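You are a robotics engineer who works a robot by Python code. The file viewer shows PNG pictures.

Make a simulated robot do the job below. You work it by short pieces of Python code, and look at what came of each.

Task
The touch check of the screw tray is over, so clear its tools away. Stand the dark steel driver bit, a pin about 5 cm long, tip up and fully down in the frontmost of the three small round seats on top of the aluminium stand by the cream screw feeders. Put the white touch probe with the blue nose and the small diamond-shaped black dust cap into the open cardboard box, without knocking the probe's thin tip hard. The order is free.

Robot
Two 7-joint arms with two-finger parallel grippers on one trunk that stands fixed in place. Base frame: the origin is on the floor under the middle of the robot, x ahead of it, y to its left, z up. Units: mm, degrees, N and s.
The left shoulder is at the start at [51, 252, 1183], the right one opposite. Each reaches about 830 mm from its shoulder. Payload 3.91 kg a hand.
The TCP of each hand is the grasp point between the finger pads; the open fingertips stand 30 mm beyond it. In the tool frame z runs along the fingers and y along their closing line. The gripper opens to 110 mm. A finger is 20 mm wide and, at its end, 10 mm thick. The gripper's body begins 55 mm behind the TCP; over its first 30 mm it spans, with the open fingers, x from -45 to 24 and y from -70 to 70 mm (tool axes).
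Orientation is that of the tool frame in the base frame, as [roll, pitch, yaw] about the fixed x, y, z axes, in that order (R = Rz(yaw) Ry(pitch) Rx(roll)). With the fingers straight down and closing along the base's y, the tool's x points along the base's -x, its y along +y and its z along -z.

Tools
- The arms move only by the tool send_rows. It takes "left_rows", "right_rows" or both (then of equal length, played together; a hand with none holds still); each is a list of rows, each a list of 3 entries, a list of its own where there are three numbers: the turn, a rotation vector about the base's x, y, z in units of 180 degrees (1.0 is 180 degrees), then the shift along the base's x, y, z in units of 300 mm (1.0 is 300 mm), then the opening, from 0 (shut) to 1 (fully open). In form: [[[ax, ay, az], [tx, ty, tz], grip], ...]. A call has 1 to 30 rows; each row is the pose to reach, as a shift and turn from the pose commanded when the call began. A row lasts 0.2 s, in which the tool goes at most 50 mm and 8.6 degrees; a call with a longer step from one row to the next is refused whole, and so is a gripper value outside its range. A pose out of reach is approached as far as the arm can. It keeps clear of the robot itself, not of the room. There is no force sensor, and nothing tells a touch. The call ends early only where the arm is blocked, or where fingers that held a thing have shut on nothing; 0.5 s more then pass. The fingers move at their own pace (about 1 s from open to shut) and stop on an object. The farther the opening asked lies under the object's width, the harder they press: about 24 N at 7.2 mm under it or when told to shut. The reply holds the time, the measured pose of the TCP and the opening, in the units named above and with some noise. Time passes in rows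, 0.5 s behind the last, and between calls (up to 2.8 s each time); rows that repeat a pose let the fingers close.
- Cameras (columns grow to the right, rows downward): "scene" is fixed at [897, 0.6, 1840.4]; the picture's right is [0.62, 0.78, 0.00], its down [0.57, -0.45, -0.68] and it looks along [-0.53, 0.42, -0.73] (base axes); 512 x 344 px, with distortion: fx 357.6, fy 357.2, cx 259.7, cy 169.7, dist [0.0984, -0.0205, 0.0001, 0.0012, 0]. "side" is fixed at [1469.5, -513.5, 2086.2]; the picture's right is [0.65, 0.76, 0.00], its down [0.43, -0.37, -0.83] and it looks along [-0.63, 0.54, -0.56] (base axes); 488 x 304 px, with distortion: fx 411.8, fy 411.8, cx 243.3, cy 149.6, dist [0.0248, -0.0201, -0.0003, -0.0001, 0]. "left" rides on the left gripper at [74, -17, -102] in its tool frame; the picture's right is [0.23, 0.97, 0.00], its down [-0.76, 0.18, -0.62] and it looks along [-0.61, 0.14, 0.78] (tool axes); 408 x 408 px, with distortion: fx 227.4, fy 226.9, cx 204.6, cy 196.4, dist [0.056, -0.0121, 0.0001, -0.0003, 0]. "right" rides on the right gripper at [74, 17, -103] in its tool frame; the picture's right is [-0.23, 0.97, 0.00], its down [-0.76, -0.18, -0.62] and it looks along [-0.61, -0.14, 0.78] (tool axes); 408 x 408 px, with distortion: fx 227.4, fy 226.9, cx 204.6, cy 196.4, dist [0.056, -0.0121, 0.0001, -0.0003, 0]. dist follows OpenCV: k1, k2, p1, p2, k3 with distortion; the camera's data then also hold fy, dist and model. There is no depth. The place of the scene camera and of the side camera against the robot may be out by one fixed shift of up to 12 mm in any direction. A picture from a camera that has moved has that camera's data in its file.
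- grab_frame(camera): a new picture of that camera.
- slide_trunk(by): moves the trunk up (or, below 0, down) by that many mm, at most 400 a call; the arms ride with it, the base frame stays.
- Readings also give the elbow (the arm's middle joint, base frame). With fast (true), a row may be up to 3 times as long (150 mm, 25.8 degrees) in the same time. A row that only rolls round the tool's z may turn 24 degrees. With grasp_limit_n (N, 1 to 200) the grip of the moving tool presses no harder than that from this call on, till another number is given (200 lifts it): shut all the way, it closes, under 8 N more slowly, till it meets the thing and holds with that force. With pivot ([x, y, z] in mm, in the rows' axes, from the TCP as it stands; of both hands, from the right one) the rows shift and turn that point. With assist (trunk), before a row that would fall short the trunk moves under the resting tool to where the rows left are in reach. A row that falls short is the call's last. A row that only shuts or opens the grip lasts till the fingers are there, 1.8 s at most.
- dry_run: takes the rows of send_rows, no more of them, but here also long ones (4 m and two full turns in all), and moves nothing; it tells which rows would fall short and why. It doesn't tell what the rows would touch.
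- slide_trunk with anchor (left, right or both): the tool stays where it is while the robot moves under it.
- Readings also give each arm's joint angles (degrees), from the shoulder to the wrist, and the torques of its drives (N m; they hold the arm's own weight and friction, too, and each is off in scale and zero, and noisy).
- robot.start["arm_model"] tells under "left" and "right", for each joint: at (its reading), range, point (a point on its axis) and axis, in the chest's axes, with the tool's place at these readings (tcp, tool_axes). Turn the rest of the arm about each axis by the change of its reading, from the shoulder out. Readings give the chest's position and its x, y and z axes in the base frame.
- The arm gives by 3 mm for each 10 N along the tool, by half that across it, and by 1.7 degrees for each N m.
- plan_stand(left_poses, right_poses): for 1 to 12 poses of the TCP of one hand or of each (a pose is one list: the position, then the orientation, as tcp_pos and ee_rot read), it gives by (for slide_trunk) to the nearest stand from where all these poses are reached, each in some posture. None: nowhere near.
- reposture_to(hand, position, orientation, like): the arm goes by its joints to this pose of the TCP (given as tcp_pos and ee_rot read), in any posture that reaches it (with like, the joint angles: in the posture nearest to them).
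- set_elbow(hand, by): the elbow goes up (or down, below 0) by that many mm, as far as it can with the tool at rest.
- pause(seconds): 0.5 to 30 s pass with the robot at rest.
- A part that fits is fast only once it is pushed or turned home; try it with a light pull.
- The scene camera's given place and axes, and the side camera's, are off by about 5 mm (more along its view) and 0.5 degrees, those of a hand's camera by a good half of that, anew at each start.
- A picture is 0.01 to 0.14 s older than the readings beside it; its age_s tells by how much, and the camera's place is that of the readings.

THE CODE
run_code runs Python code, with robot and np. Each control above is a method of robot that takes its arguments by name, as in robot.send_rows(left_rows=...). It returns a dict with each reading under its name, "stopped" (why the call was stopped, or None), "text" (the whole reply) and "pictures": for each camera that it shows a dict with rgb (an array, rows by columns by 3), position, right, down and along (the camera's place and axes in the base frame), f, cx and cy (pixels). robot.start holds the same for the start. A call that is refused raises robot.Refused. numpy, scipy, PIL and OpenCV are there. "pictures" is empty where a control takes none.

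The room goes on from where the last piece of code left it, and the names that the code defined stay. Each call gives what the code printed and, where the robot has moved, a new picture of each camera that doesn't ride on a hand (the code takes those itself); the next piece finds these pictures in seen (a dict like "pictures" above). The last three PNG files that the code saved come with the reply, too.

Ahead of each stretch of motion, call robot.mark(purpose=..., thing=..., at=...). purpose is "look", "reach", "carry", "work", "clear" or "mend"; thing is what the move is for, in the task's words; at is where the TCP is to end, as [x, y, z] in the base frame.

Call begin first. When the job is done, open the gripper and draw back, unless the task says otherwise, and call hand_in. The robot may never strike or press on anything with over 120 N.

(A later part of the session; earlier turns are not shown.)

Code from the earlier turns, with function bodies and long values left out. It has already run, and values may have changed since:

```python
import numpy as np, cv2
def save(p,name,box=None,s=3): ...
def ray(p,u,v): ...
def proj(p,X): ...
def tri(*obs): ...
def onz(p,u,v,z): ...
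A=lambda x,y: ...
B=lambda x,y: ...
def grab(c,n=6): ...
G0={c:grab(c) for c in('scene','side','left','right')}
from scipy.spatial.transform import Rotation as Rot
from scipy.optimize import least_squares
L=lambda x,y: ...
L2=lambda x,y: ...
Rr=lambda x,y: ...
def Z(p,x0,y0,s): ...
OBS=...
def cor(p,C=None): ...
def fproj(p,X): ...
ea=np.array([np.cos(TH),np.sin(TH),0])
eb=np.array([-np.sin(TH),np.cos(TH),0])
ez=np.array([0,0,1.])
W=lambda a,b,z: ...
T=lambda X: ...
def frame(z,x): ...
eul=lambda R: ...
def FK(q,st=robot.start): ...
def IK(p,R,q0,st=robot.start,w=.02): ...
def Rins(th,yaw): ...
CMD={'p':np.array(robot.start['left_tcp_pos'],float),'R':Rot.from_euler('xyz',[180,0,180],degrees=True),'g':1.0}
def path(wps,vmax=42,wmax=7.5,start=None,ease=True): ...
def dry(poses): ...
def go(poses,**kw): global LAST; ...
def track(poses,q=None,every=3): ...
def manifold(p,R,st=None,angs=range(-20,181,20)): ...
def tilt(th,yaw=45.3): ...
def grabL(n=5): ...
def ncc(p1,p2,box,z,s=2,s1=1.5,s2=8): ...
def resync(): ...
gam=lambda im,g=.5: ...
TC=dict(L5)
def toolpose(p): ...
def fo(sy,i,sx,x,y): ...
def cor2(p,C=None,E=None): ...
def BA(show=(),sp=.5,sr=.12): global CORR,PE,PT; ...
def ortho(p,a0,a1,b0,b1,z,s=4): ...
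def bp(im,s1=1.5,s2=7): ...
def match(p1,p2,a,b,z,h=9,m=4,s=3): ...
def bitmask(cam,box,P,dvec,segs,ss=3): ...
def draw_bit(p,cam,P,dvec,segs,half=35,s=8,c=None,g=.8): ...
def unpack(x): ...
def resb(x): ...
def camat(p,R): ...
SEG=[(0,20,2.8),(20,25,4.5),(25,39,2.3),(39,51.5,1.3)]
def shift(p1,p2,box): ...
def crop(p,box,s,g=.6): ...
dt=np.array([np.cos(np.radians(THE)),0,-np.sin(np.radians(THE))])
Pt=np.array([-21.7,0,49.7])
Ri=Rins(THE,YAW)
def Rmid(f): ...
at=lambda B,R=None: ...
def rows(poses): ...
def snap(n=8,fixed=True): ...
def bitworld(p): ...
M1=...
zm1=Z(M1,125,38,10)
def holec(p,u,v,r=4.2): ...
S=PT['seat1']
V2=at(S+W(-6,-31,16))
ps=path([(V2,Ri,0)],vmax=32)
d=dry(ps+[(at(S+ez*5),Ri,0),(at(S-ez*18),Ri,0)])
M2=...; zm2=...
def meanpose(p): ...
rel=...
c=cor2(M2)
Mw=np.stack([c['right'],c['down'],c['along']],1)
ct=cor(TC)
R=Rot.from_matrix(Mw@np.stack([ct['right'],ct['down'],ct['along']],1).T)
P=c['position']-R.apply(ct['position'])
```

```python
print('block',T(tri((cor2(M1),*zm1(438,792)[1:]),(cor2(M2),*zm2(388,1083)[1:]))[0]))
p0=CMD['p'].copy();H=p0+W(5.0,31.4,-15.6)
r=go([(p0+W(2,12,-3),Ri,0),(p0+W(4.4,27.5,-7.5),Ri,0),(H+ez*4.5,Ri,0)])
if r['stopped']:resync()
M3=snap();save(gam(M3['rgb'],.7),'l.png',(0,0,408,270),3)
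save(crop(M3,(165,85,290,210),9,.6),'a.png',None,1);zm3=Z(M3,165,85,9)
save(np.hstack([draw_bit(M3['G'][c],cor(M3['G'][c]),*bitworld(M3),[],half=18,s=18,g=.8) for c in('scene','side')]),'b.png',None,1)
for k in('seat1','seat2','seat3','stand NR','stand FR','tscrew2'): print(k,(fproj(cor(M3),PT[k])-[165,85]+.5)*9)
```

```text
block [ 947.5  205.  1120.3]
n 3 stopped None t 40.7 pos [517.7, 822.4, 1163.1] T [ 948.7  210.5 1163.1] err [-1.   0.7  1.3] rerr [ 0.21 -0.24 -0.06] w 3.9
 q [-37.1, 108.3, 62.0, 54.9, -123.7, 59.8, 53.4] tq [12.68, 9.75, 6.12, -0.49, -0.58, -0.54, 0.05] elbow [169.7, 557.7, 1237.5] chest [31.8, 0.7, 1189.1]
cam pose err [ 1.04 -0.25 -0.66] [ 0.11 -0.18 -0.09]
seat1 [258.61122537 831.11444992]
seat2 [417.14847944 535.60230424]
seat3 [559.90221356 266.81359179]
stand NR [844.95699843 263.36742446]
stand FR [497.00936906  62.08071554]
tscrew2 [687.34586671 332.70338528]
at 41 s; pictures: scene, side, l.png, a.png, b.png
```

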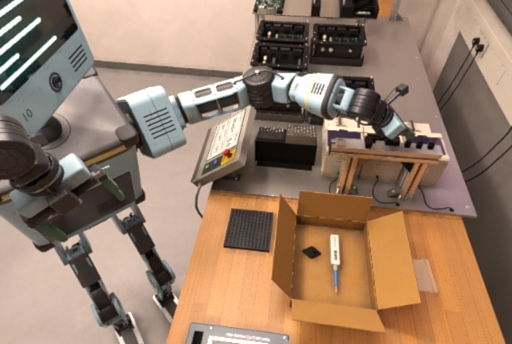

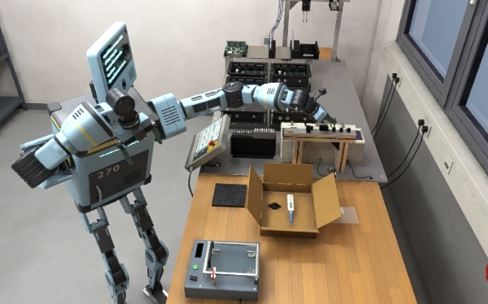

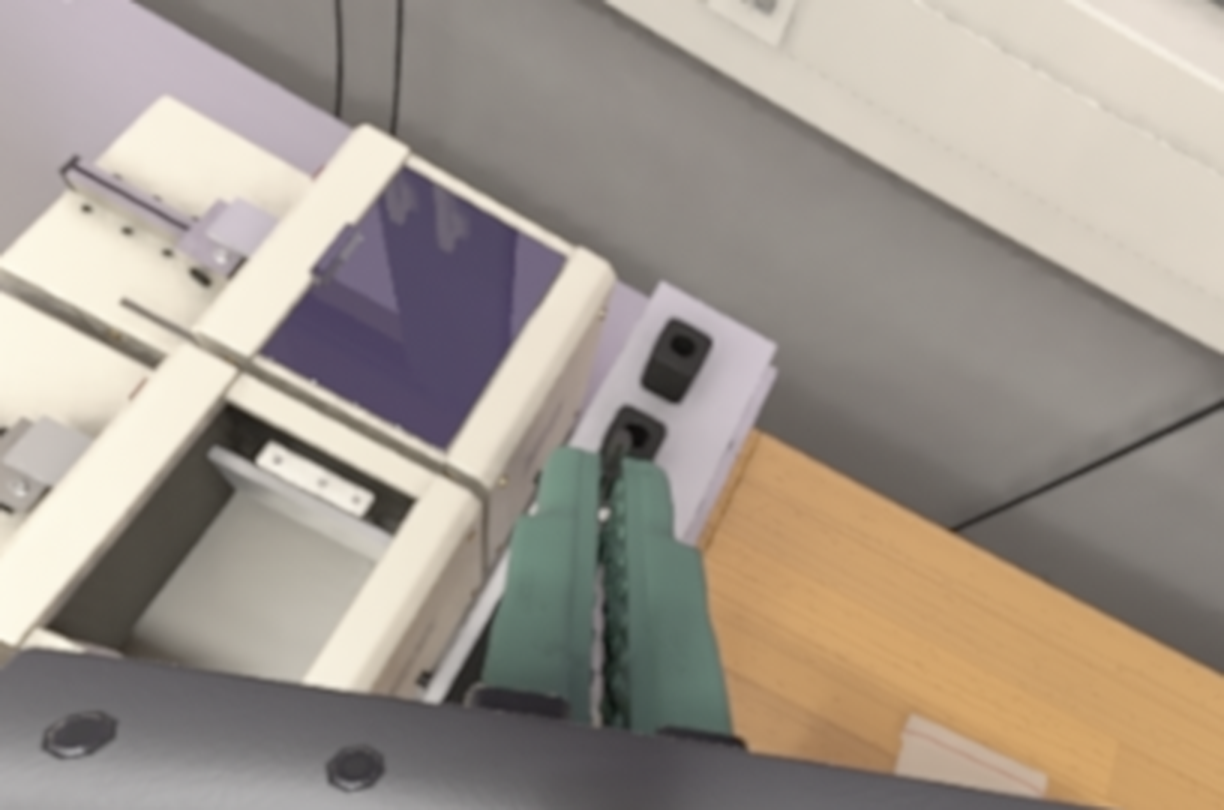

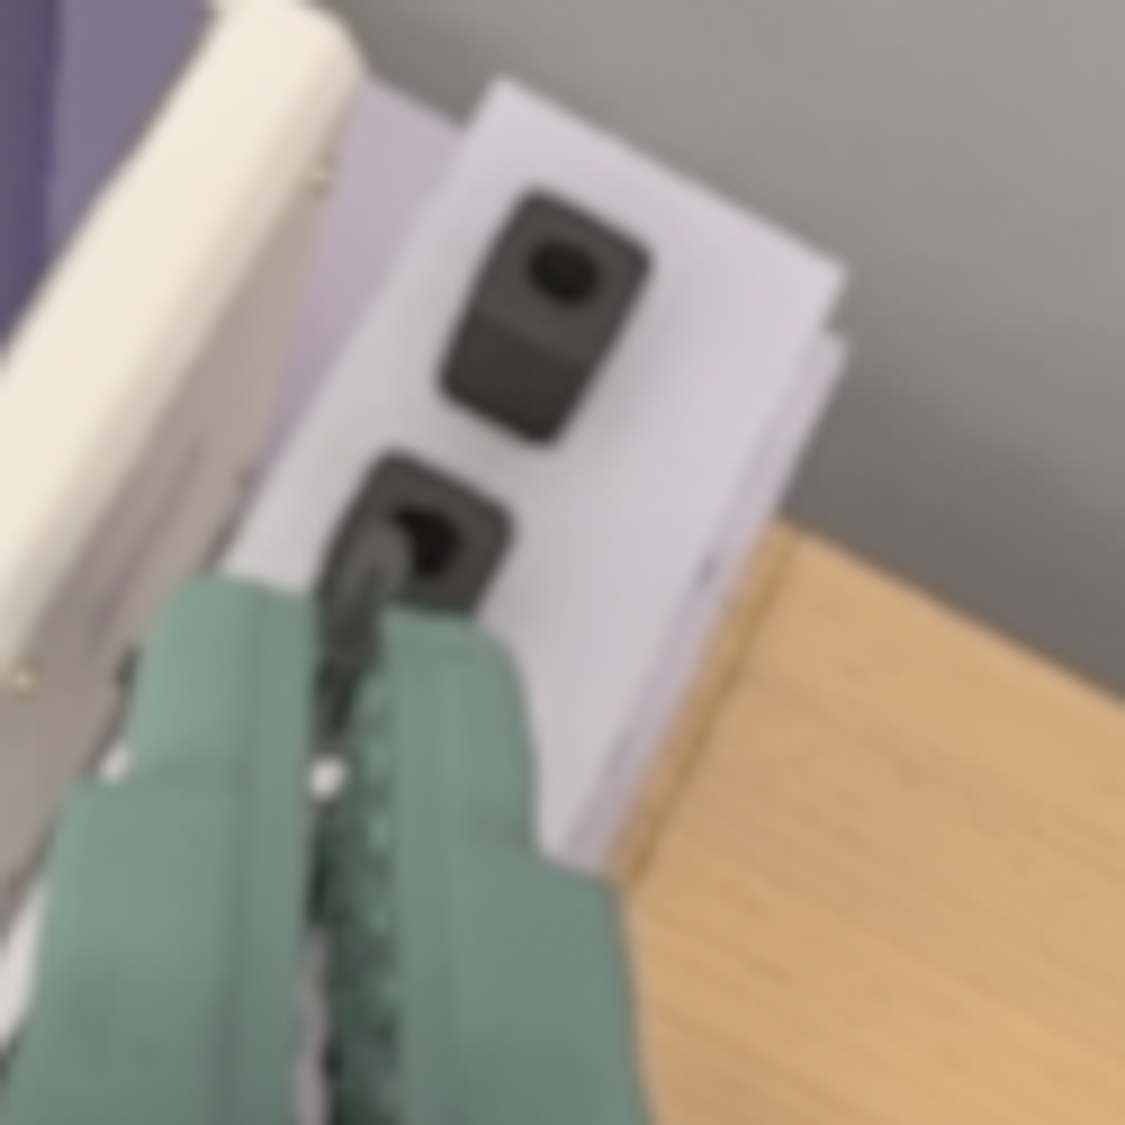

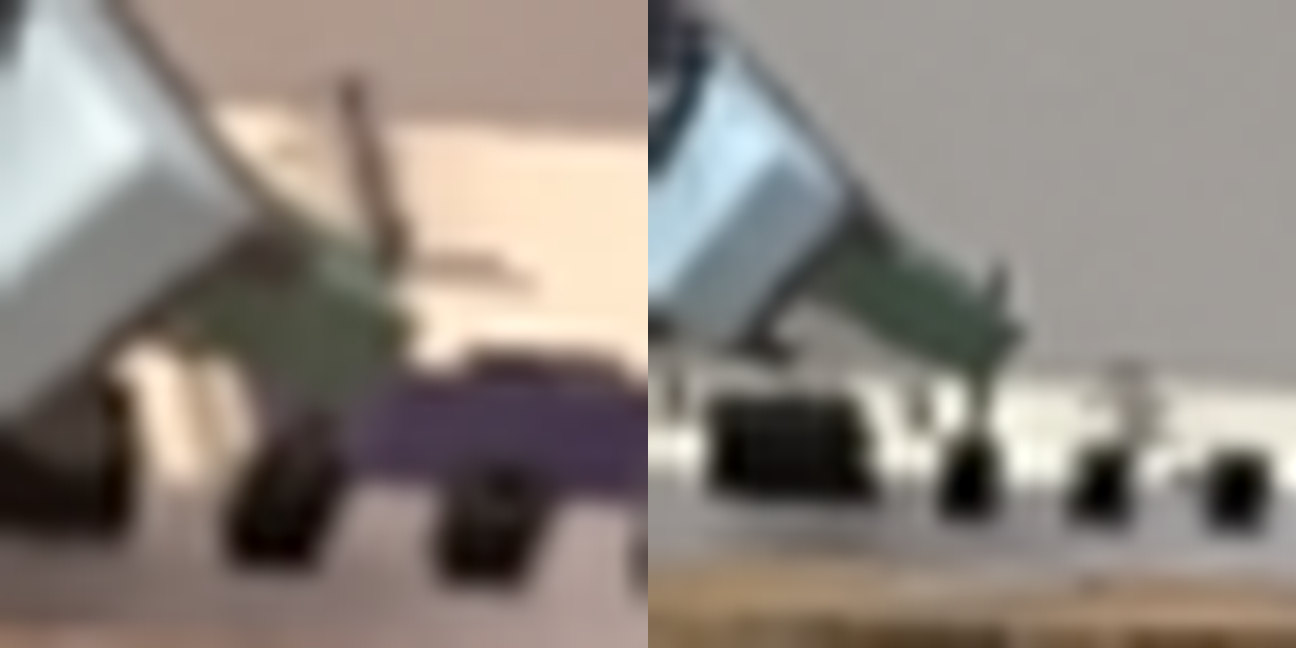

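```python
OBS['seat3'].append(holec(*zm3(563,271),r=5));OBS['stand NR'].append(zm3(851,268));OBS['stand FR'].append(zm3(498,74))
y1,y2,y3=Z(M1,0,0,3),Z(M2,0,0,3),Z(M3,0,0,3)
for k,pp in dict(f1=[(121,108),(41,185),(86,208)],f2=[(154,128),(81,206),(127,231)],f3=[(189,146),(121,228),(166,252)],f4=[(319,323),(265,447),(323,483)],f5=[(278,304),(221,426),(277,460)]).items():
    OBS[k]=[holec(*y(*xy),r=2.6) for y,xy in zip((y1,y2,y3),pp)]
OBS['platecorner']=[y1(725,286),y2(738,353),zm3(851,344),A(1229,503)]
BA(show=['seat1','seat2','seat3','stand NR','stand FR','f1','f2','f3','f4','f5','platecorner'],sp=.7,sr=.08)
def bapose(p):
    c=cor2(p);Mw=np.stack([c['right'],c['down'],c['along']],1);ct=cor(TC);R=Rot.from_matrix(Mw@np.stack([ct['right'],ct['down'],ct['along']],1).T);return c['position']-R.apply(ct['position']),R
for p in(M1,M2,M3):
    P,R=bapose(p);print('BA hole - butt',T(PT['seat1']-P-R.apply(Pt)-W(.42,.4,0)),(P-p['cmd'][0]).round(2))
u,v=fproj(cor(G0['side']),PT['seat1']);print(u,v);u,v=int(u),int(v)
for p in(G0['side'],M3['G']['side']): print(p['rgb'][v-11:v+5,u-4:u+13,1].round().astype(int))
```

```text
scene [  0.42  -0.15  -0.21  -7.49  -3.66 -12.24] [0.18 0.13 0.09 2.73 3.57 1.53]
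side [ 0.03  0.32  0.38 -0.79 -0.18  2.93] [0.15 0.13 0.11 4.22 4.72 2.83]
left [ 0.21  0.14  0.1   2.33 -1.92  2.89] [0.09 0.1  0.08 0.32 0.28 0.41]
right [-0.12  0.05  0.18  2.42  0.94  3.57] [0.18 0.19 0.16 2.02 1.98 1.83]
 pose [ 209.8  299.1 1379.6] [0.06 0.01 0.06 0.05 0.66 0.07]
 pose [ 507.7  253.1 1022.4] [-0.03 -0.03 -0.04  0.41 -0.87  0.03]
 pose [ 512.1  253.6 1009.4] [ 0.02  0.08 -0.03 -0.16 -0.26  0.57]
 pose [536.2 274.5 928. ] [ 0.    0.01 -0.   -0.51  0.19  0.38]
 pose [ 334.8  386.1 1059.1] [ 0.04 -0.04  0.05  1.15  0.29  0.5 ]
 pose [338.7 386.8 907. ] [-0.01 -0.03  0.01  1.92 -0.36 -0.09]
 pose [421.2 251.6 930.9] [-0.01  0.02  0.01 -1.88 -0.14 -0.44]
 pose [ 502.7  717.3 1206.7] [ 0.03  0.01  0.03 -0.36 -0.1  -0.5 ]
 pose [ 536.7  796.4 1172.2] [-0.03 -0.01 -0.    0.02 -0.24 -0.38]
 pose [ 517.7  822.4 1163.1] [-0.    0.02  0.   -0.11  0.39  0.32]
 pose [560.6 232.4 899.5] [ 0.01  0.01  0.02 -0.43  0.3  -0.42]
seat1 [ 531.8  845.4 1110.6] [ 975.   216.6 1110.6] [0.6 0.9 1.4] [0.2, 0.2, 0.1, 0.1]
seat2 [ 555.3  868.8 1110.6] [1008.2  216.4 1110.6] [0.6 1.  1.4] [0.2, 0.1, 0.2, 0.1]
seat3 [ 578.7  892.4 1110.5] [1041.4  216.3 1110.5] [0.7 1.1 1.3] [0.1, 0.2, 0.1, 0.1, 0.1]
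stand NR [ 621.1  896.3 1091.8] [1074.   189.  1091.8] [0.9 1.  1.3] [0.9, 0.1, 0.1, 0.1, 0.2]
stand FR [ 591.1  929.1 1090. ] [1076.2  233.4 1090. ] [1.3 2.2 2.6] [0.3, 0.2, 0.4]
f1 [ 400.2 1083.4  981.4] [1051.6  477.6  981.4] [1.8 5.7 5.5] [0.2, 0.3, 0.3]
f2 [ 411.7 1074.9  976.2] [1053.6  463.5  976.2] [1.6 5.5 5.5] [0.1, 0.2, 0.2]
f3 [ 423.4 1067.   969.8] [1056.3  449.6  969.8] [1.5 5.3 5.6] [0.1, 0.2, 0.3]
f4 [ 463.8  926.5 1001.8] [ 984.8  322.  1001.8] [0.8 2.4 3.8] [0.6, 0.9, 0.6]
f5 [446.4 947.3 988.5] [987.3 349.  988.5] [1.  2.8 4.2] [1.6, 0.6, 0.9]
platecorner [767.9 993.1 870.5] [1246.   152.7  870.5] [1.4 1.7 2.5] [0.5, 0.3, 0.3, 0.2]
BA hole - butt [ 85.1  62.8 -49.1] [ 0.19 -0.56 -0.29]
BA hole - butt [  5.   31.6 -15.7] [ 0.95 -1.13  0.45]
BA hole - butt [-0.8 -0.7 -3.8] [ 0.88  0.13 -0.36]
333.43126954936986 127.81833270256922
[[129 131 133 135 136 137 138 136 138 138 138 138 138 138 139 139 139]
 [126 129 132 135 136 137 138 138 138 138 138 138 138 138 138 139 138]
 [124 128 132 135 136 137 138 138 137 138 138 138 138 137 138 139 139]
 [122 127 131 134 136 136 138 138 138 138 138 138 138 138 138 139 139]
 [122 126 130 134 136 136 136 136 137 138 138 138 138 137 138 138 138]
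 [121 124 130 133 134 135 136 136 138 136 137 137 138 138 139 138 138]
 [118 124 129 132 133 133 134 136 136 135 136 137 136 134 136 138 138]
 [127 121 128 142 143 138 135 136 136 136 136 136 119 104 114 136 138]
 [175 129 154 202 201 194 189 187 186 184 178 164 139 119 123 159 174]
 [216 150 173 243 241 239 238 236 232 228 219 175 166 124 115 146 198]
 [228 168 182 239 241 241 238 238 231 228 226 214 198 132 110 159 212]
 [242 226 222 152 107 119 166 240 238 234 205 154 126 100 115 160 196]
 [240 243 238 105  26  31 106 243 247 242 163  64  33  54 161 225 205]
 [169 173 176  62   6  16  92 212 212 211 130  36   6  53 160 191 125]
 [130 139 135  40   0  14  79 159 158 153  75  14   4  46 129 152 134]
 [132 143 143  60  35  43  93 149 150 150  74  34  19  55 128 148 148]]
[[ 61 103 132 142 142 141 138 140 138 139 138 138 139 139 139 140 140]
 [ 56  84  94 115 138 143 120 140 139 138 138 139 140 140 139 139 140]
 [ 54  58  66  80 100 122  83 139 140 138 138 139 138 140 140 140 140]
 [ 55  56  57  60  76  80  76 143 142 139 138 138 138 139 139 140 140]
 [ 53  55  57  56  58  61  77 128 141 138 138 138 138 138 139 139 139]
 [ 56  53  56  56  56  54  54  78 132 138 138 137 137 138 139 139 139]
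 [ 92  73  60  51  54  51  58 105 138 138 137 137 136 135 137 139 138]
 [127 121 102  93  70  49  94 141 140 137 137 137 120 105 114 138 139]
 [173 128 132 193 143  71 155 192 186 183 178 164 138 119 124 160 175]
 [210 132 120 237 181  92 202 238 230 226 217 173 163 122 115 148 200]
 [222 146 121 215 154 108 219 240 230 227 225 213 196 128 110 159 213]
 [229 205 189 130  69  57 156 240 236 234 204 153 125  98 115 160 195]
 [226 224 221  94  17  16 104 243 245 242 162  63  32  53 160 222 202]
 [147 148 153  54   0  11  87 202 202 203 126  34   3  52 158 187 122]
 [ 98 105 105  29   0  10  63 130 128 128  64  10   0  41 118 140 123]
 [ 97 107 109  44  25  31  72 114 118 119  58  24  19  48 115 134 137]]
at 41 s; pictures: none, as the robot has not moved
```

```python
H=H+W(-.5,-.55,0)
r=go([(H+ez*2.2,Ri,0),(H+ez*.3,Ri,0),(H-ez*1.5,Ri,0)])
def relpose(p,ref=M3):
    cr=cor2(ref);c0=cor(p);obs=[]
    for k,h in(('seat3',14),('stand NR',9),('stand FR',9),('f2',16),('f4',14)):
        a=fproj(cr,PT[k]);b=fproj(c0,PT[k]);u,v=a.round().astype(int)
        A_=bp(ref['rgb'],.7,4)[v-h:v+h+1,u-h:u+h+1];B_=bp(p['rgb'],.7,4)
        w=np.array([[1,0,u-h+b[0]-a[0]],[0,1,v-h+b[1]-a[1]]],np.float32)
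        try:
            cc,w=cv2.findTransformECC(A_,B_,w,cv2.MOTION_TRANSLATION,(3,100,1e-6),None,1)
            q=w[:,2]+a-[u-h,v-h]
            if k=='seat3': q=np.array(holec(p,*q,r=5)[1:])
            if cc>.85: obs.append((PT[k],q))
        except cv2.error: pass
    P0_,R0_=meanpose(p)
    def f(x):
        c=camat(P0_+x[:3],Rot.from_rotvec(np.radians(x[3:]))*R0_)
        return np.r_[np.concatenate([(fproj(c,X)-q)/.15 for X,q in obs]),(x[:3]-[.7,-.3,0])/.7,x[3:]/.06]
    s=least_squares(f,np.zeros(6));P=P0_+s.x[:3];R=Rot.from_rotvec(np.radians(s.x[3:]))*R0_
    print(len(obs),'hole - butt',T(PT['seat1']-P-R.apply(Pt)-W(.55,.5,0)),'track err',(P-p['cmd'][0]).round(2),(s.fun[:-6]*.15).round(1));return P,R
M4=snap();relpose(M4)
bx=(180,100,250,195);save(np.hstack([crop(p,bx,10,.6) for p in(M3,M4)]),'a.png',None,1)
```

```text
n 3 stopped None t 41.8 pos [518.0, 820.9, 1155.7] T [ 947.9  209.2 1155.7] err [-0.7 -0.1 -0.1] rerr [ 0.12 -0.2  -0.06] w 3.8
 q [-37.5, 108.0, 61.6, 55.5, -123.9, 59.3, 54.4] tq [12.64, 9.21, 6.08, -0.4, -0.65, -0.53, 0.06] elbow [170.9, 558.7, 1235.2] chest [31.5, 0.5, 1189.1]
cam pose err [-0.57 -0.34  0.16] [ 0.12 -0.2  -0.03]
5 hole - butt [ 0.1 -0.4  1.9] track err [ 0.26 -0.14 -0.12] [-0.2  0.2 -0.   0.4  0.3 -0.7  0.1  0.3 -0.2 -0.2]
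at 42 s; pictures: scene, side, a.png
```

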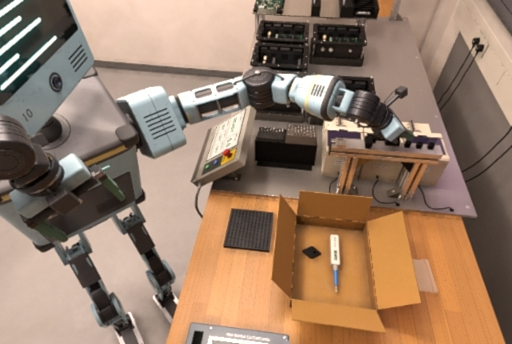

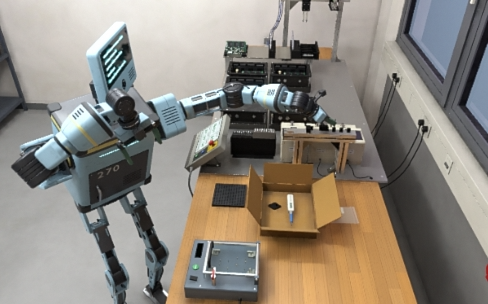

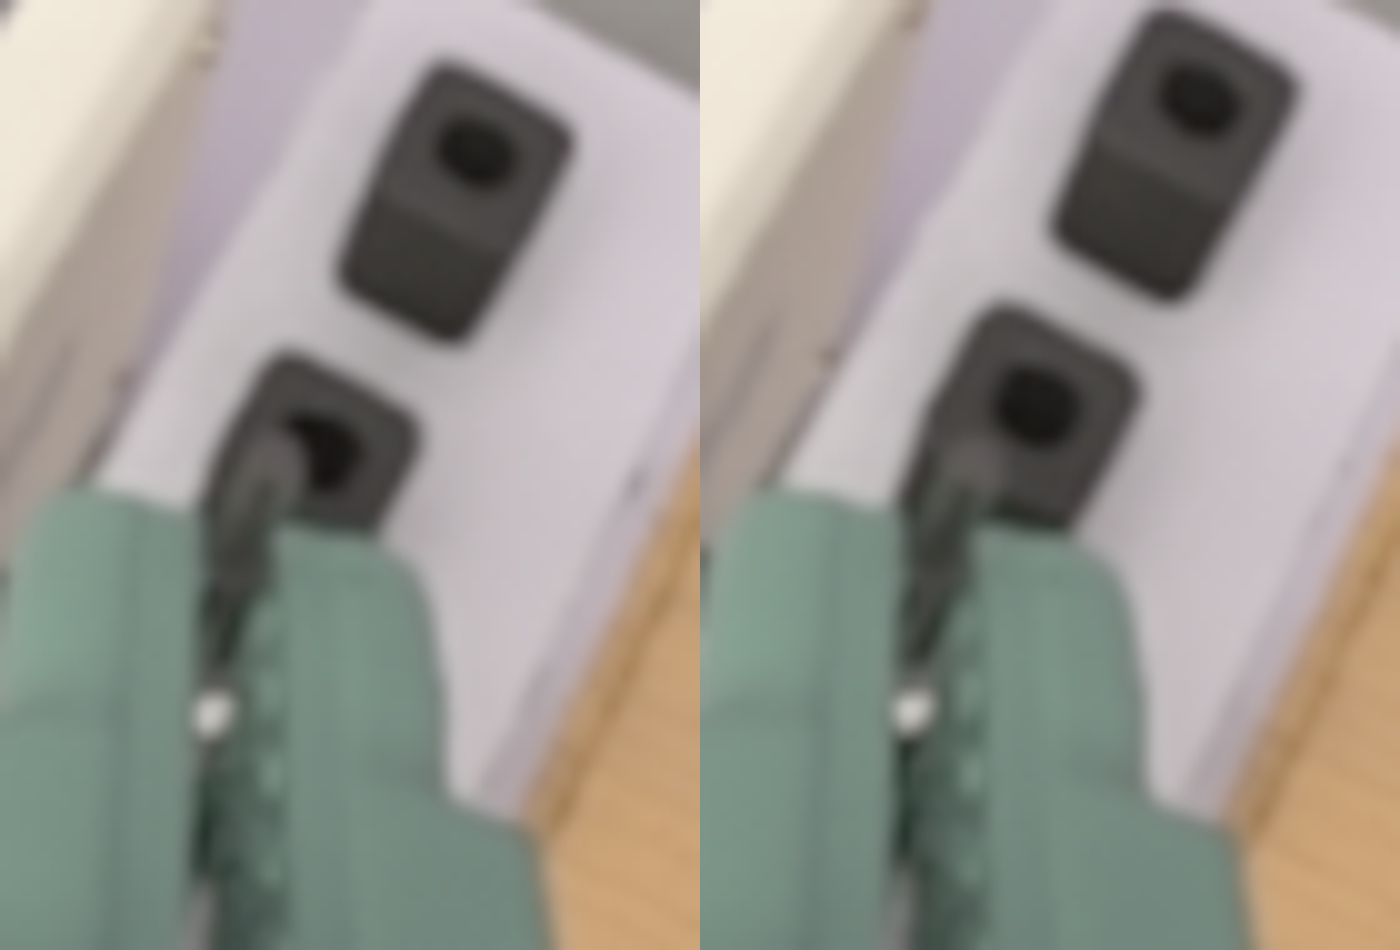

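```python
H=H+W(0,-.2,0)
r=go([(H-ez*3.5,Ri,0),(H-ez*5.5,Ri,0),(H-ez*7,Ri,0)])
M5=snap();relpose(M5)
bx=(180,90,250,195);save(np.hstack([crop(p,bx,10,.6) for p in(M4,M5)]),'a.png',None,1)
```

```text
n 3 stopped None t 42.7 pos [518.5, 821.3, 1151.0] T [ 948.5  209.1 1151. ] err [-0.4  0.5  0.7] rerr [ 0.15 -0.14  0.02] w 3.8
 q [-38.0, 107.8, 61.2, 55.8, -124.1, 58.8, 55.0] tq [12.71, 8.97, 6.15, -0.35, -0.65, -0.58, 0.05] elbow [169.2, 559.6, 1235.3] chest [31.8, 0.7, 1189.1]
cam pose err [-1.16  0.33 -0.63] [ 0.12 -0.06  0.03]
4 hole - butt [ 0.  -0.6  7.8] track err [ 0.23  0.19 -0.47] [ 0.   0.   0.1  0.1  0.1  0.1 -0.3 -0.3]
at 43 s; pictures: scene, side, a.png
```

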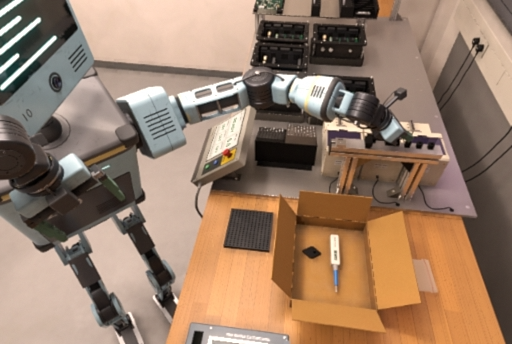

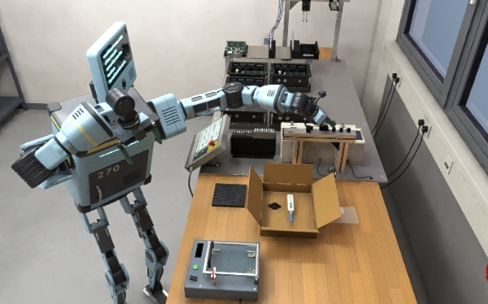

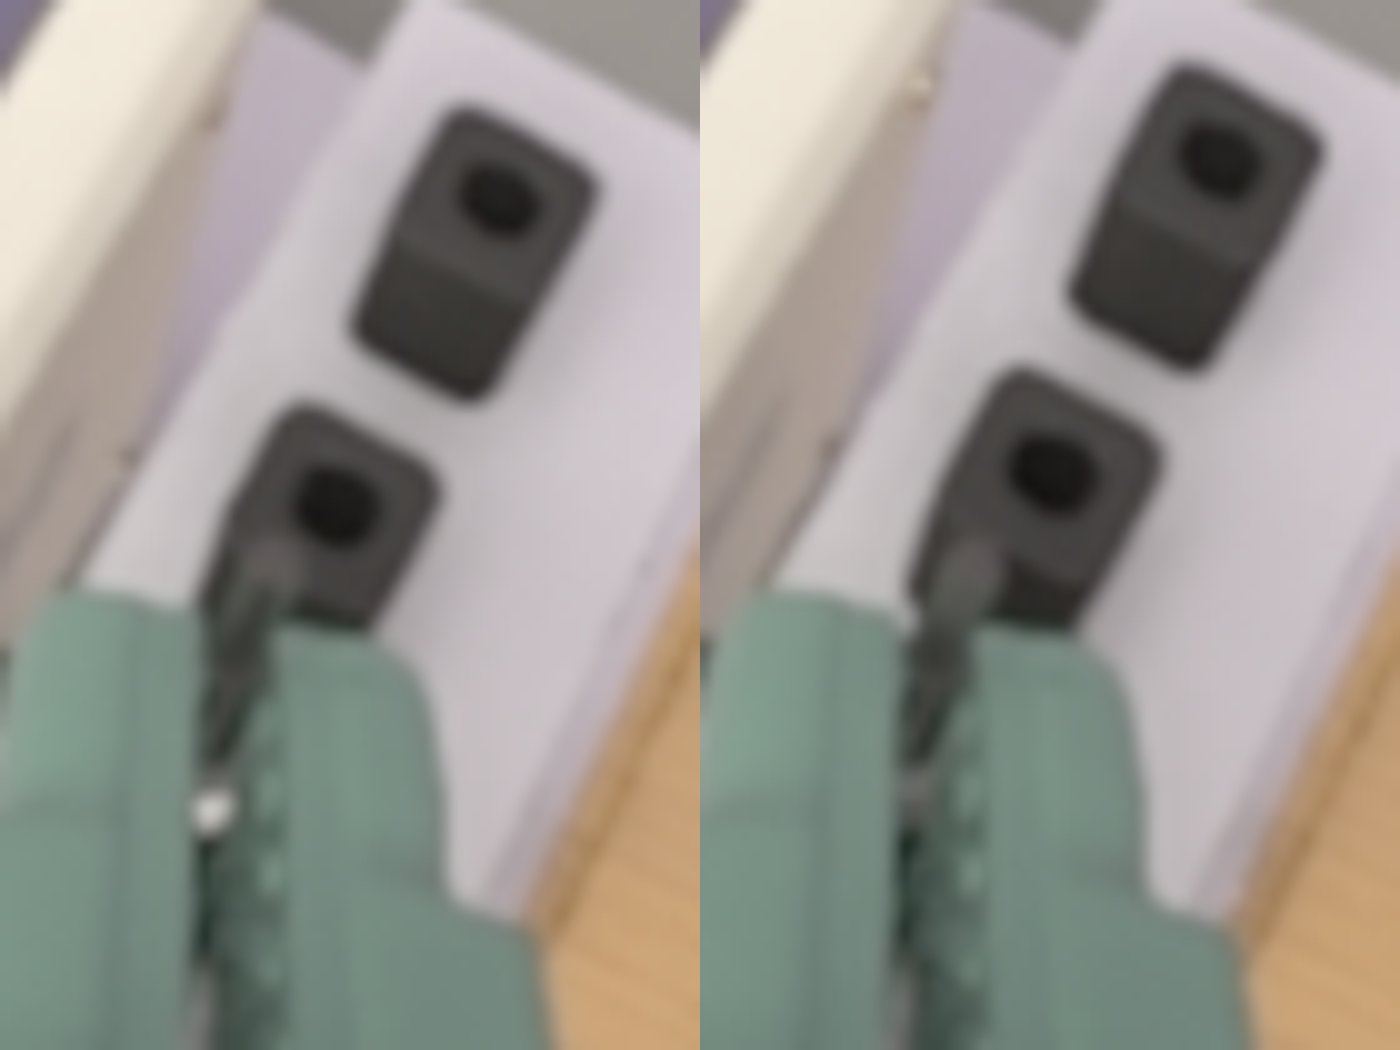

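```python
H=H+W(0,-.3,0)
r=go([(H-ez*10.5,Ri,0),(H-ez*13.5,Ri,0),(H-ez*15.5,Ri,0)])
M6=snap();relpose(M6)
bx=(180,85,255,195);save(np.hstack([crop(p,bx,9,.6) for p in(M5,M6)]),'a.png',None,1)
save(np.hstack([draw_bit(M6['G'][c],cor(M6['G'][c]),*bitworld(M6),[],half=24,s=14,g=.8,c=PT['seat1']-ea*25) for c in('scene','side')]),'b.png',None,1)
```

```text
n 3 stopped None t 43.6 pos [517.0, 820.8, 1144.6] T [ 947.1  209.9 1144.6] err [-2.1  0.2  2.8] rerr [ 0.3  -0.29  0.14] w 3.8
 q [-38.5, 107.4, 60.7, 56.4, -124.5, 58.0, 56.2] tq [11.04, 8.45, 5.38, -0.01, -0.23, -0.34, 0.08] elbow [168.3, 562.7, 1233.7] chest [31.4, 0.4, 1189.2]
cam pose err [-0.81 -0.3   1.59] [ 0.21 -0.36 -0.01]
4 hole - butt [ 0.3 -0.9 14.1] track err [-0.6   0.32  1.61] [ 0.1  0.1  0.1  0.1  0.2  0.1 -0.5 -0.4]
at 44 s; pictures: scene, side, a.png, b.png
```

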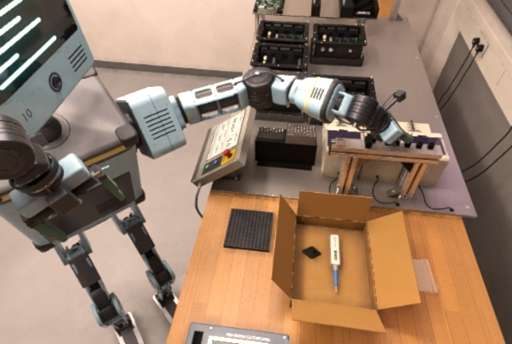

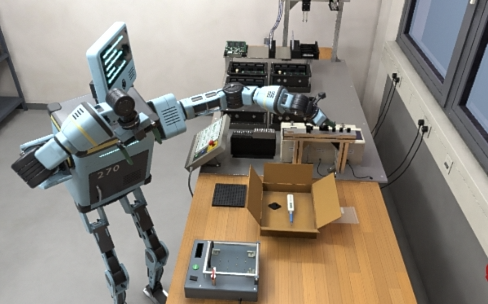

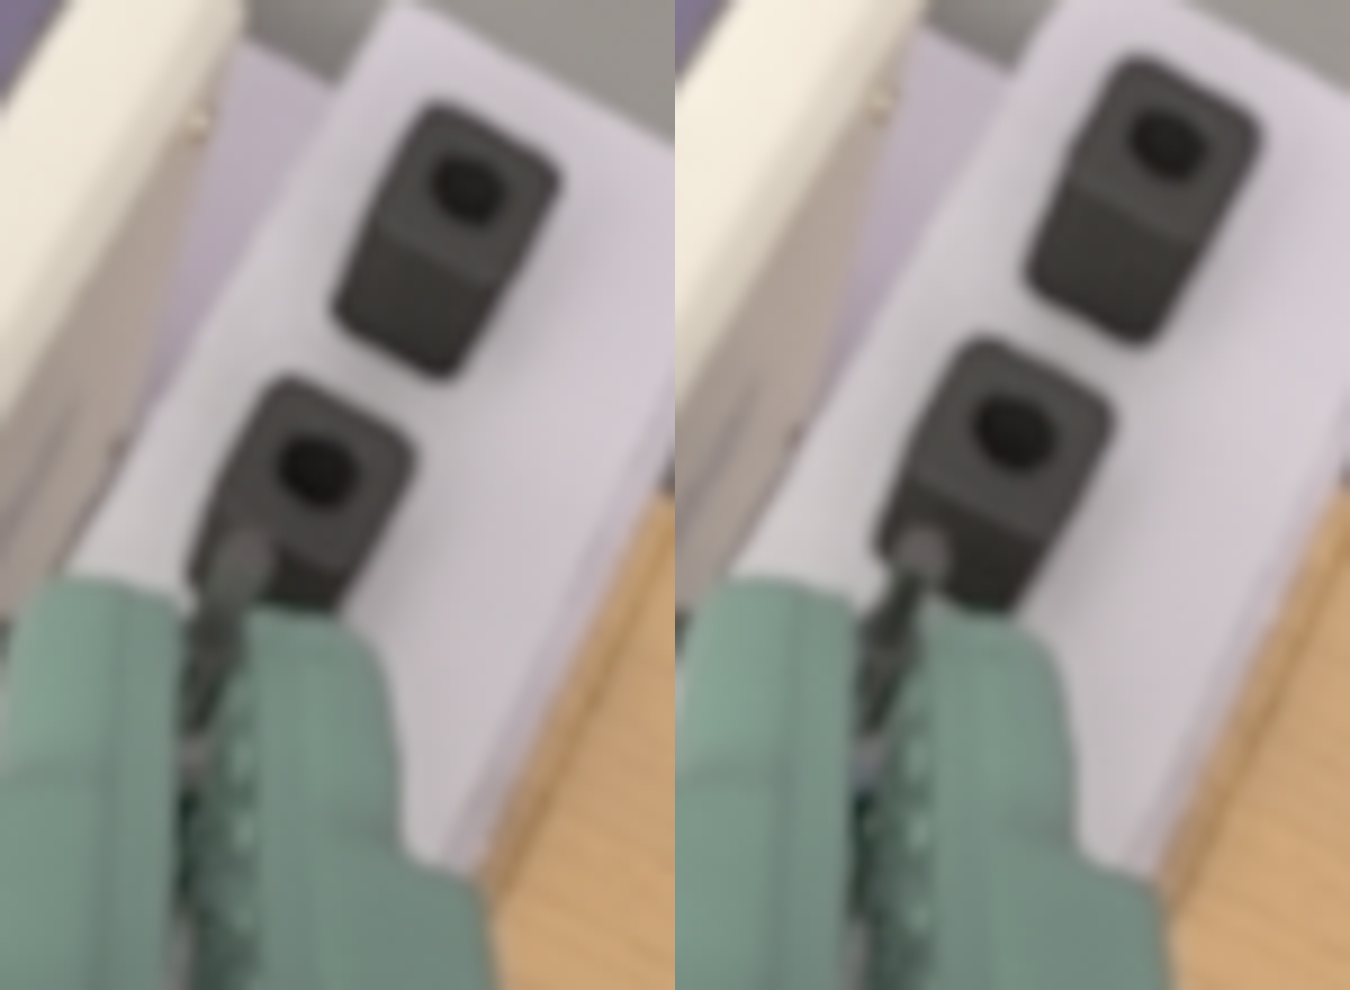

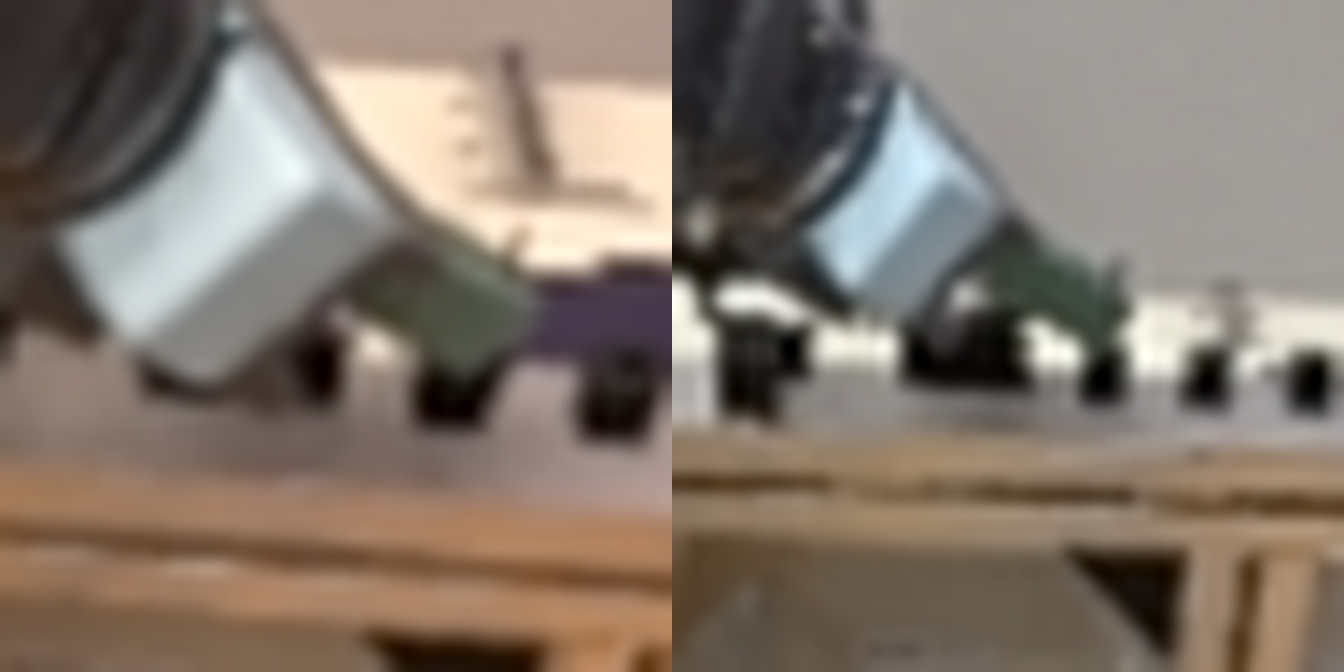

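```python
out=H-Ri.apply([0,0,95])+ez*35
robot.mark(purpose="clear",thing="dark steel driver bit",at=[float(v) for v in out])
r=go([(CMD['p'],Ri,.22)])
M7=snap();P7,R7=relpose(M7)
c7=camat(P7,R7)
save(np.hstack([draw_bit(M7,c7,PT['seat1']-ez*14.2,ez,sg_,half=32,s=11,g=.6) for sg_ in([],SEG)]),'a.png',None,1)
```

```text
n 1 stopped None t 44.4 pos [517.6, 822.0, 1142.2] T [ 948.4  210.3 1142.2] err [-1.5  1.4  0.4] rerr [-0.03 -0.05  0.02] w 23.6
 q [-38.6, 107.5, 60.7, 56.2, -124.0, 58.2, 55.8] tq [12.85, 9.97, 6.36, -0.97, -0.54, -0.42, 0.0] elbow [168.3, 562.7, 1233.7] chest [31.7, 0.6, 1189.1]
cam pose err [-0.26  0.89 -1.58] [-0.01 -0.06  0.06]
4 hole - butt [ 0.9 -1.  15.9] track err [-0.84  0.24 -0.03] [ 0.1  0.1  0.1  0.2  0.2  0.3 -0.6 -0.5]
at 44 s; pictures: scene, side, a.png
```

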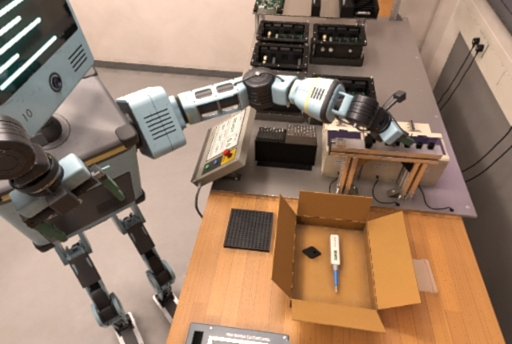

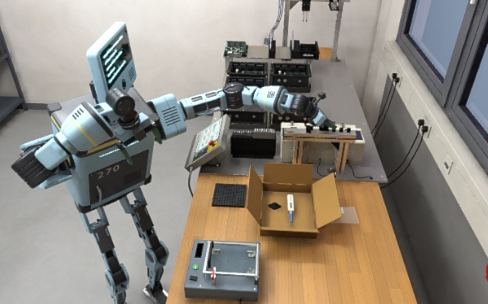

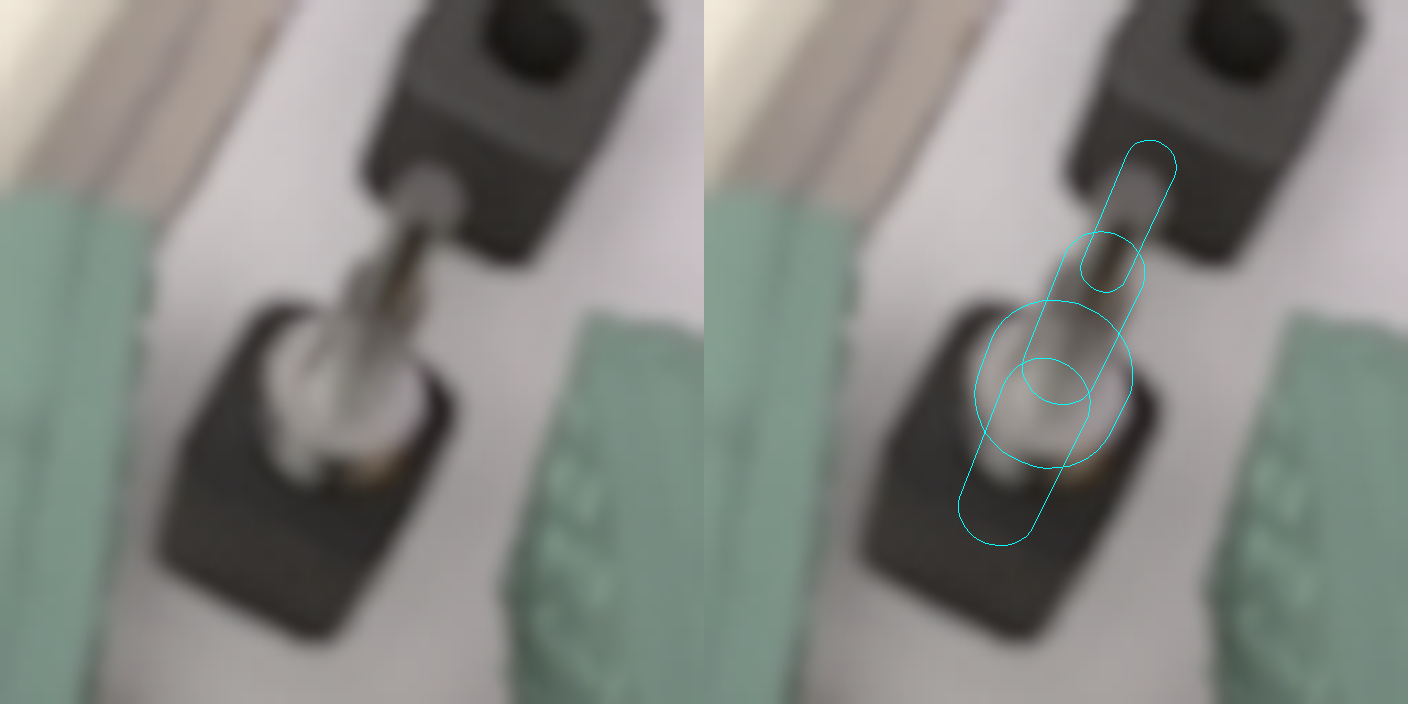

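```python
p0=CMD['p'].copy();out=p0+W(-115,-65,48)
robot.mark(purpose="clear",thing="dark steel driver bit",at=[float(v) for v in out])
ps=path([(p0-Ri.apply([0,0,38])+ez*6,Ri,.26),(p0+W(-70,-30,44),Ri,.6),(out,Ri,1.)],vmax=30)
d=dry(ps)
if 'every row' in d['text']:
    r=go(ps)
    M8=snap();save(gam(M8['rgb'],.7),'l.png',(0,0,408,270),3)
    c=cor(M8)
    for k in('seat2','seat3'):
        print(k,fproj(c,PT[k]),holec(M8,*fproj(c,PT[k]),r=4)[1:])
    save(np.hstack([draw_bit(M8,c,PT['seat1']-ez*18.3,ez,sg_,half=32,s=11,g=.6) for sg_ in([],SEG)]),'a.png',None,1)
    save(np.hstack([draw_bit(M8['G'][c],cor(M8['G'][c]),PT['seat1']-ez*18.3,ez,[],half=16,s=20,g=.8) for c in('scene','side')]),'b.png',None,1)
```

```text
every row is in reach
n 6 stopped None t 46.1 pos [484.0, 693.9, 1190.0] T [ 833.7  144.1 1190. ] err [-0.4  0.7  0.2] rerr [-0.02 -0.26  0.28] w 109.7
 q [-28.0, 98.4, 65.5, 91.5, -134.3, 85.4, 67.9] tq [11.08, 10.8, 8.11, 0.11, -0.68, -0.21, -0.03] elbow [116.3, 575.1, 1221.3] chest [32.0, 0.8, 1188.7]
cam pose err [ 0.73 -0.01 -0.26] [ 0.05 -0.4   0.26]
seat2 [196.64908213  42.26410702] (np.float64(196.89296705492404), np.float64(41.873888978966306))
seat3 [209.76590019  22.21452614] (np.float64(210.05065129706398), np.float64(21.67654211487027))
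at 46 s; pictures: scene, side, l.png, a.png, b.png
```

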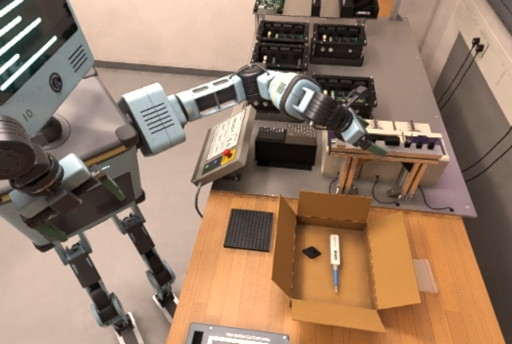

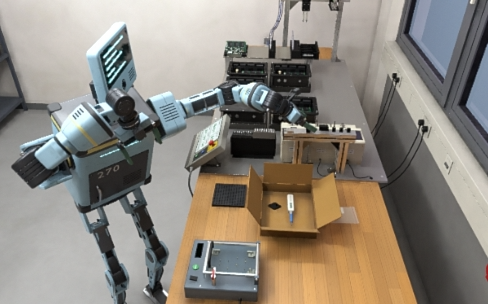

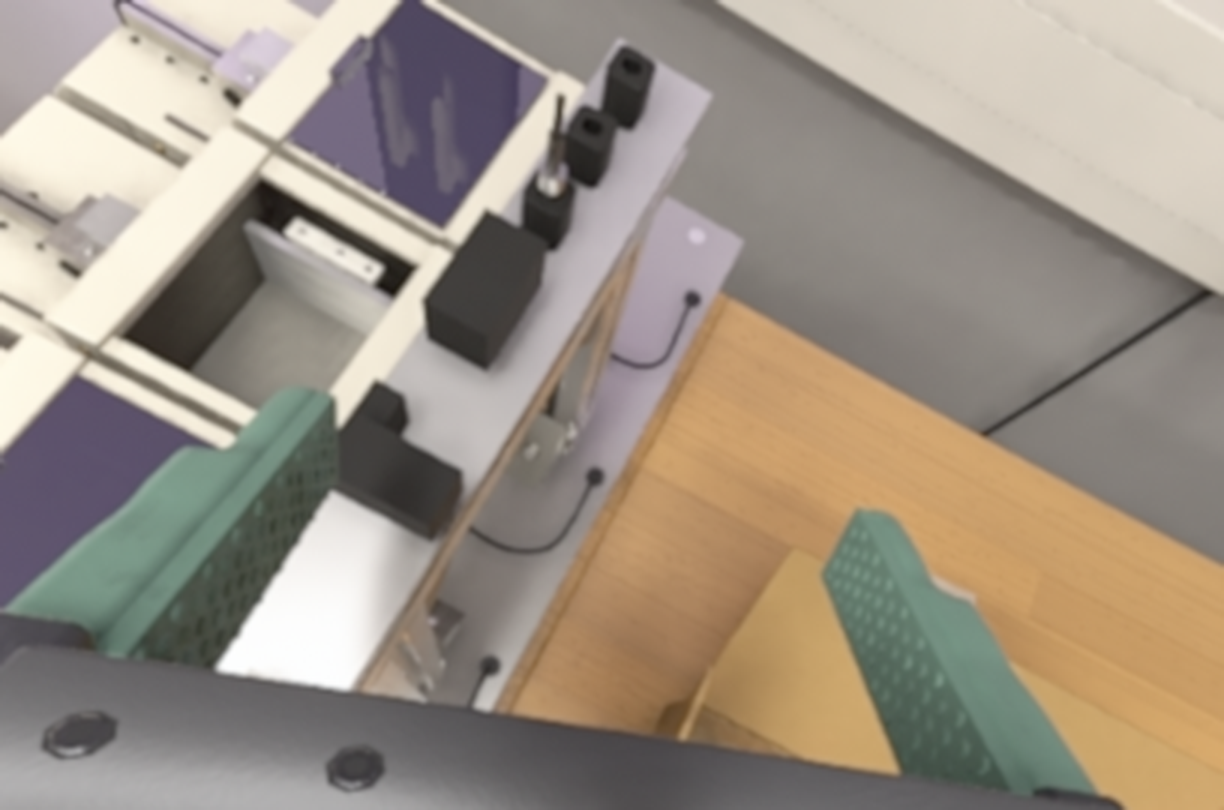

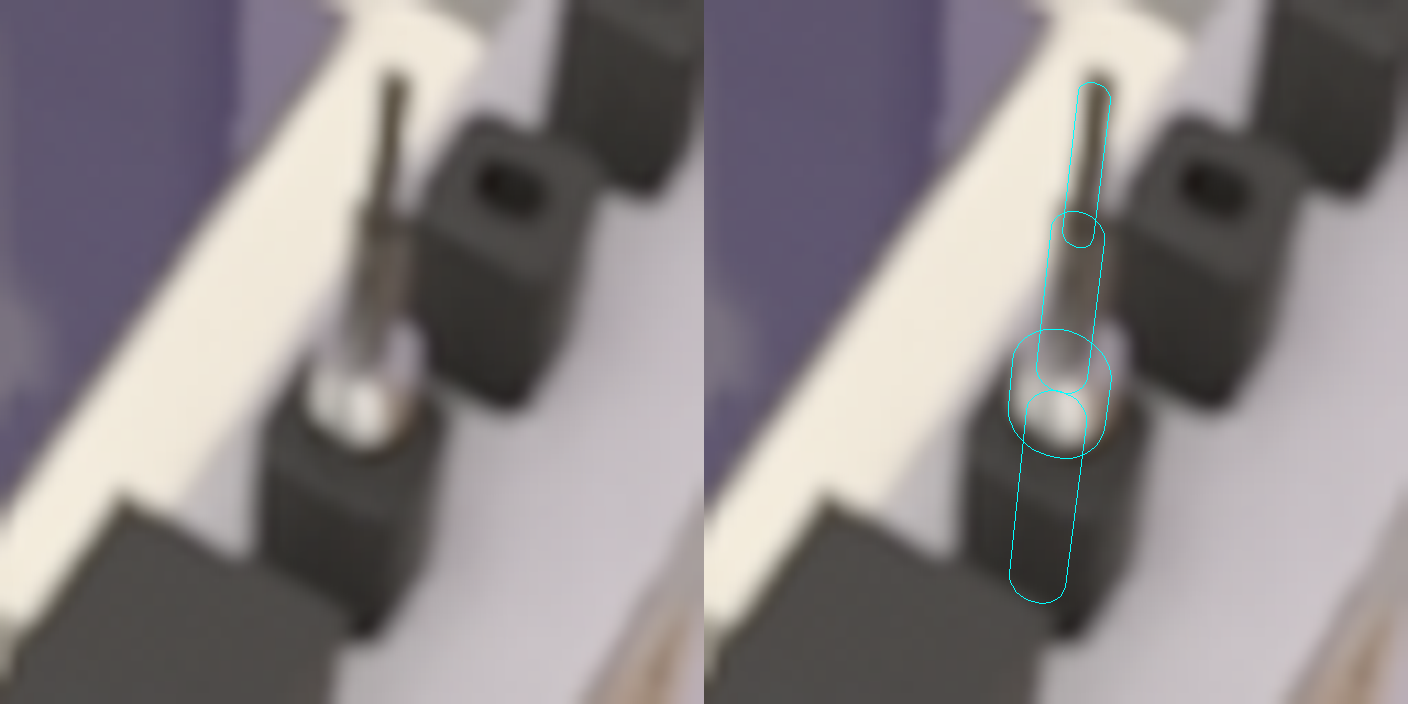

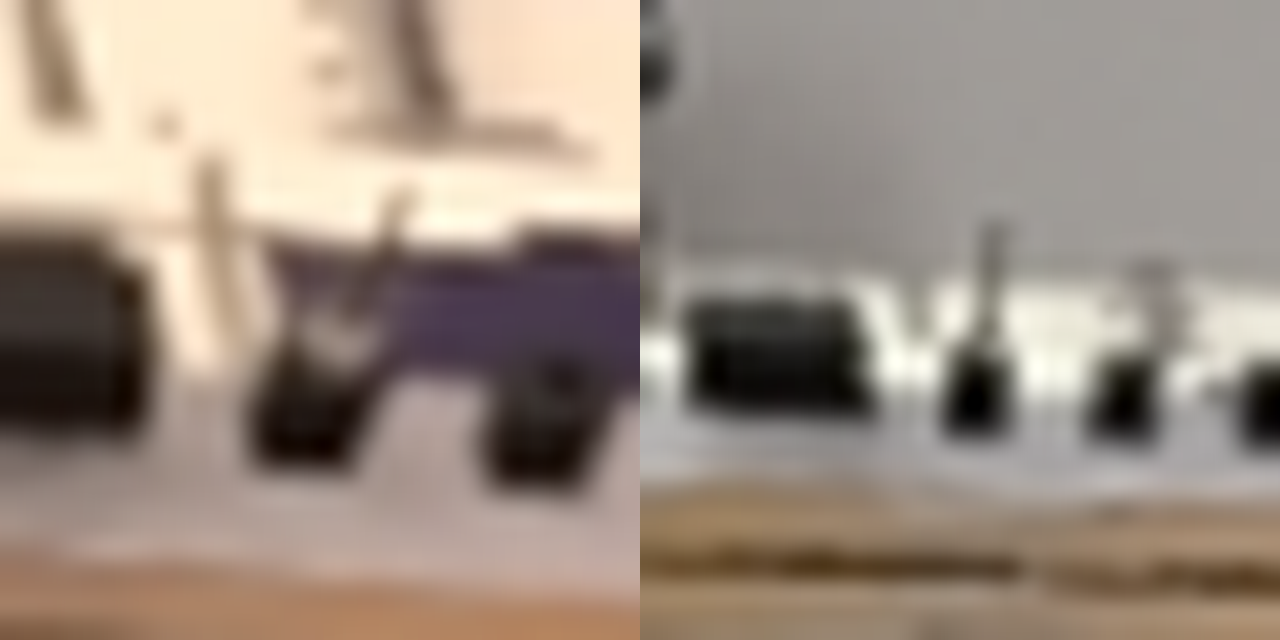

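```python
c8=cor(M8);sh=np.array([.25,-.38])
def org_(cam,P,half):
    u,v=fproj(cam,P+ez*26);return max(int(u)-half,0),max(int(v)-half,0)
za=Z(c7,*org_(c7,PT['seat1']-ez*14.2,32),11);o=np.array(org_(c8,PT['seat1']-ez*18.3,32))-sh;zb=Z(c8,*o,11)
tip=tri(za(428,200),zb(396,82));print('tip',T(tip[0]-PT['seat1']),tip[1])
col=tri(za(348,385),zb(368,357));print('collar top',T(col[0]-PT['seat1']),col[1])
def seatdraw(p,cam,S_,off=(0,0),hs=(18,),half=22,s=14):
    u,v=fproj(cam,S_-ez*9);u0,v0=int(u)-half,int(v)-half;t=crop(p,(u0,v0,u0+2*half,v0+2*half),s,.9)
    an=np.radians(np.arange(0,360,10)+5);xy=np.stack([5.6*np.sign(np.cos(an))+2*np.cos(an),5.6*np.sign(np.sin(an))+2*np.sin(an)],1)
    for h,colr in[(0,(0,255,255))]+list(zip(hs,[(255,255,0),(255,0,0)])):
        X=S_+xy[:,:1]*ea+xy[:,1:]*eb-ez*h;q=((fproj(cam,X).T+off-[u0,v0]+.5)*s).astype(np.int32);cv2.polylines(t,[q],True,colr,1)
    return t
save(np.hstack([seatdraw(M8,c8,PT['seat2'],sh,(18,20)),seatdraw(M7,c7,PT['seat3'],(0,0),(18,20))]),'a.png',None,1)
save(np.hstack([crop(p,(180,90,480,344),2,1) for p in(G0['scene'],M8['G']['scene'])]),'b.png',None,1)
for box in[(225,205,245,252),(290,300,385,335),(375,205,440,310)]: print(shift(G0['scene'],M8['G']['scene'],box))
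```

```text
tip [-0.5 -0.1 34.4] [0.3, 0.3]
collar top [ 0.5 -0.1  7.4] [0.2, 0.2]
(0.895, array([-0.05, -0.01], dtype=float32))
(0.996, array([-0.02, -0.03], dtype=float32))
(0.988, array([0.02, 0.  ], dtype=float32))
at 46 s; pictures: a.png, b.png
```

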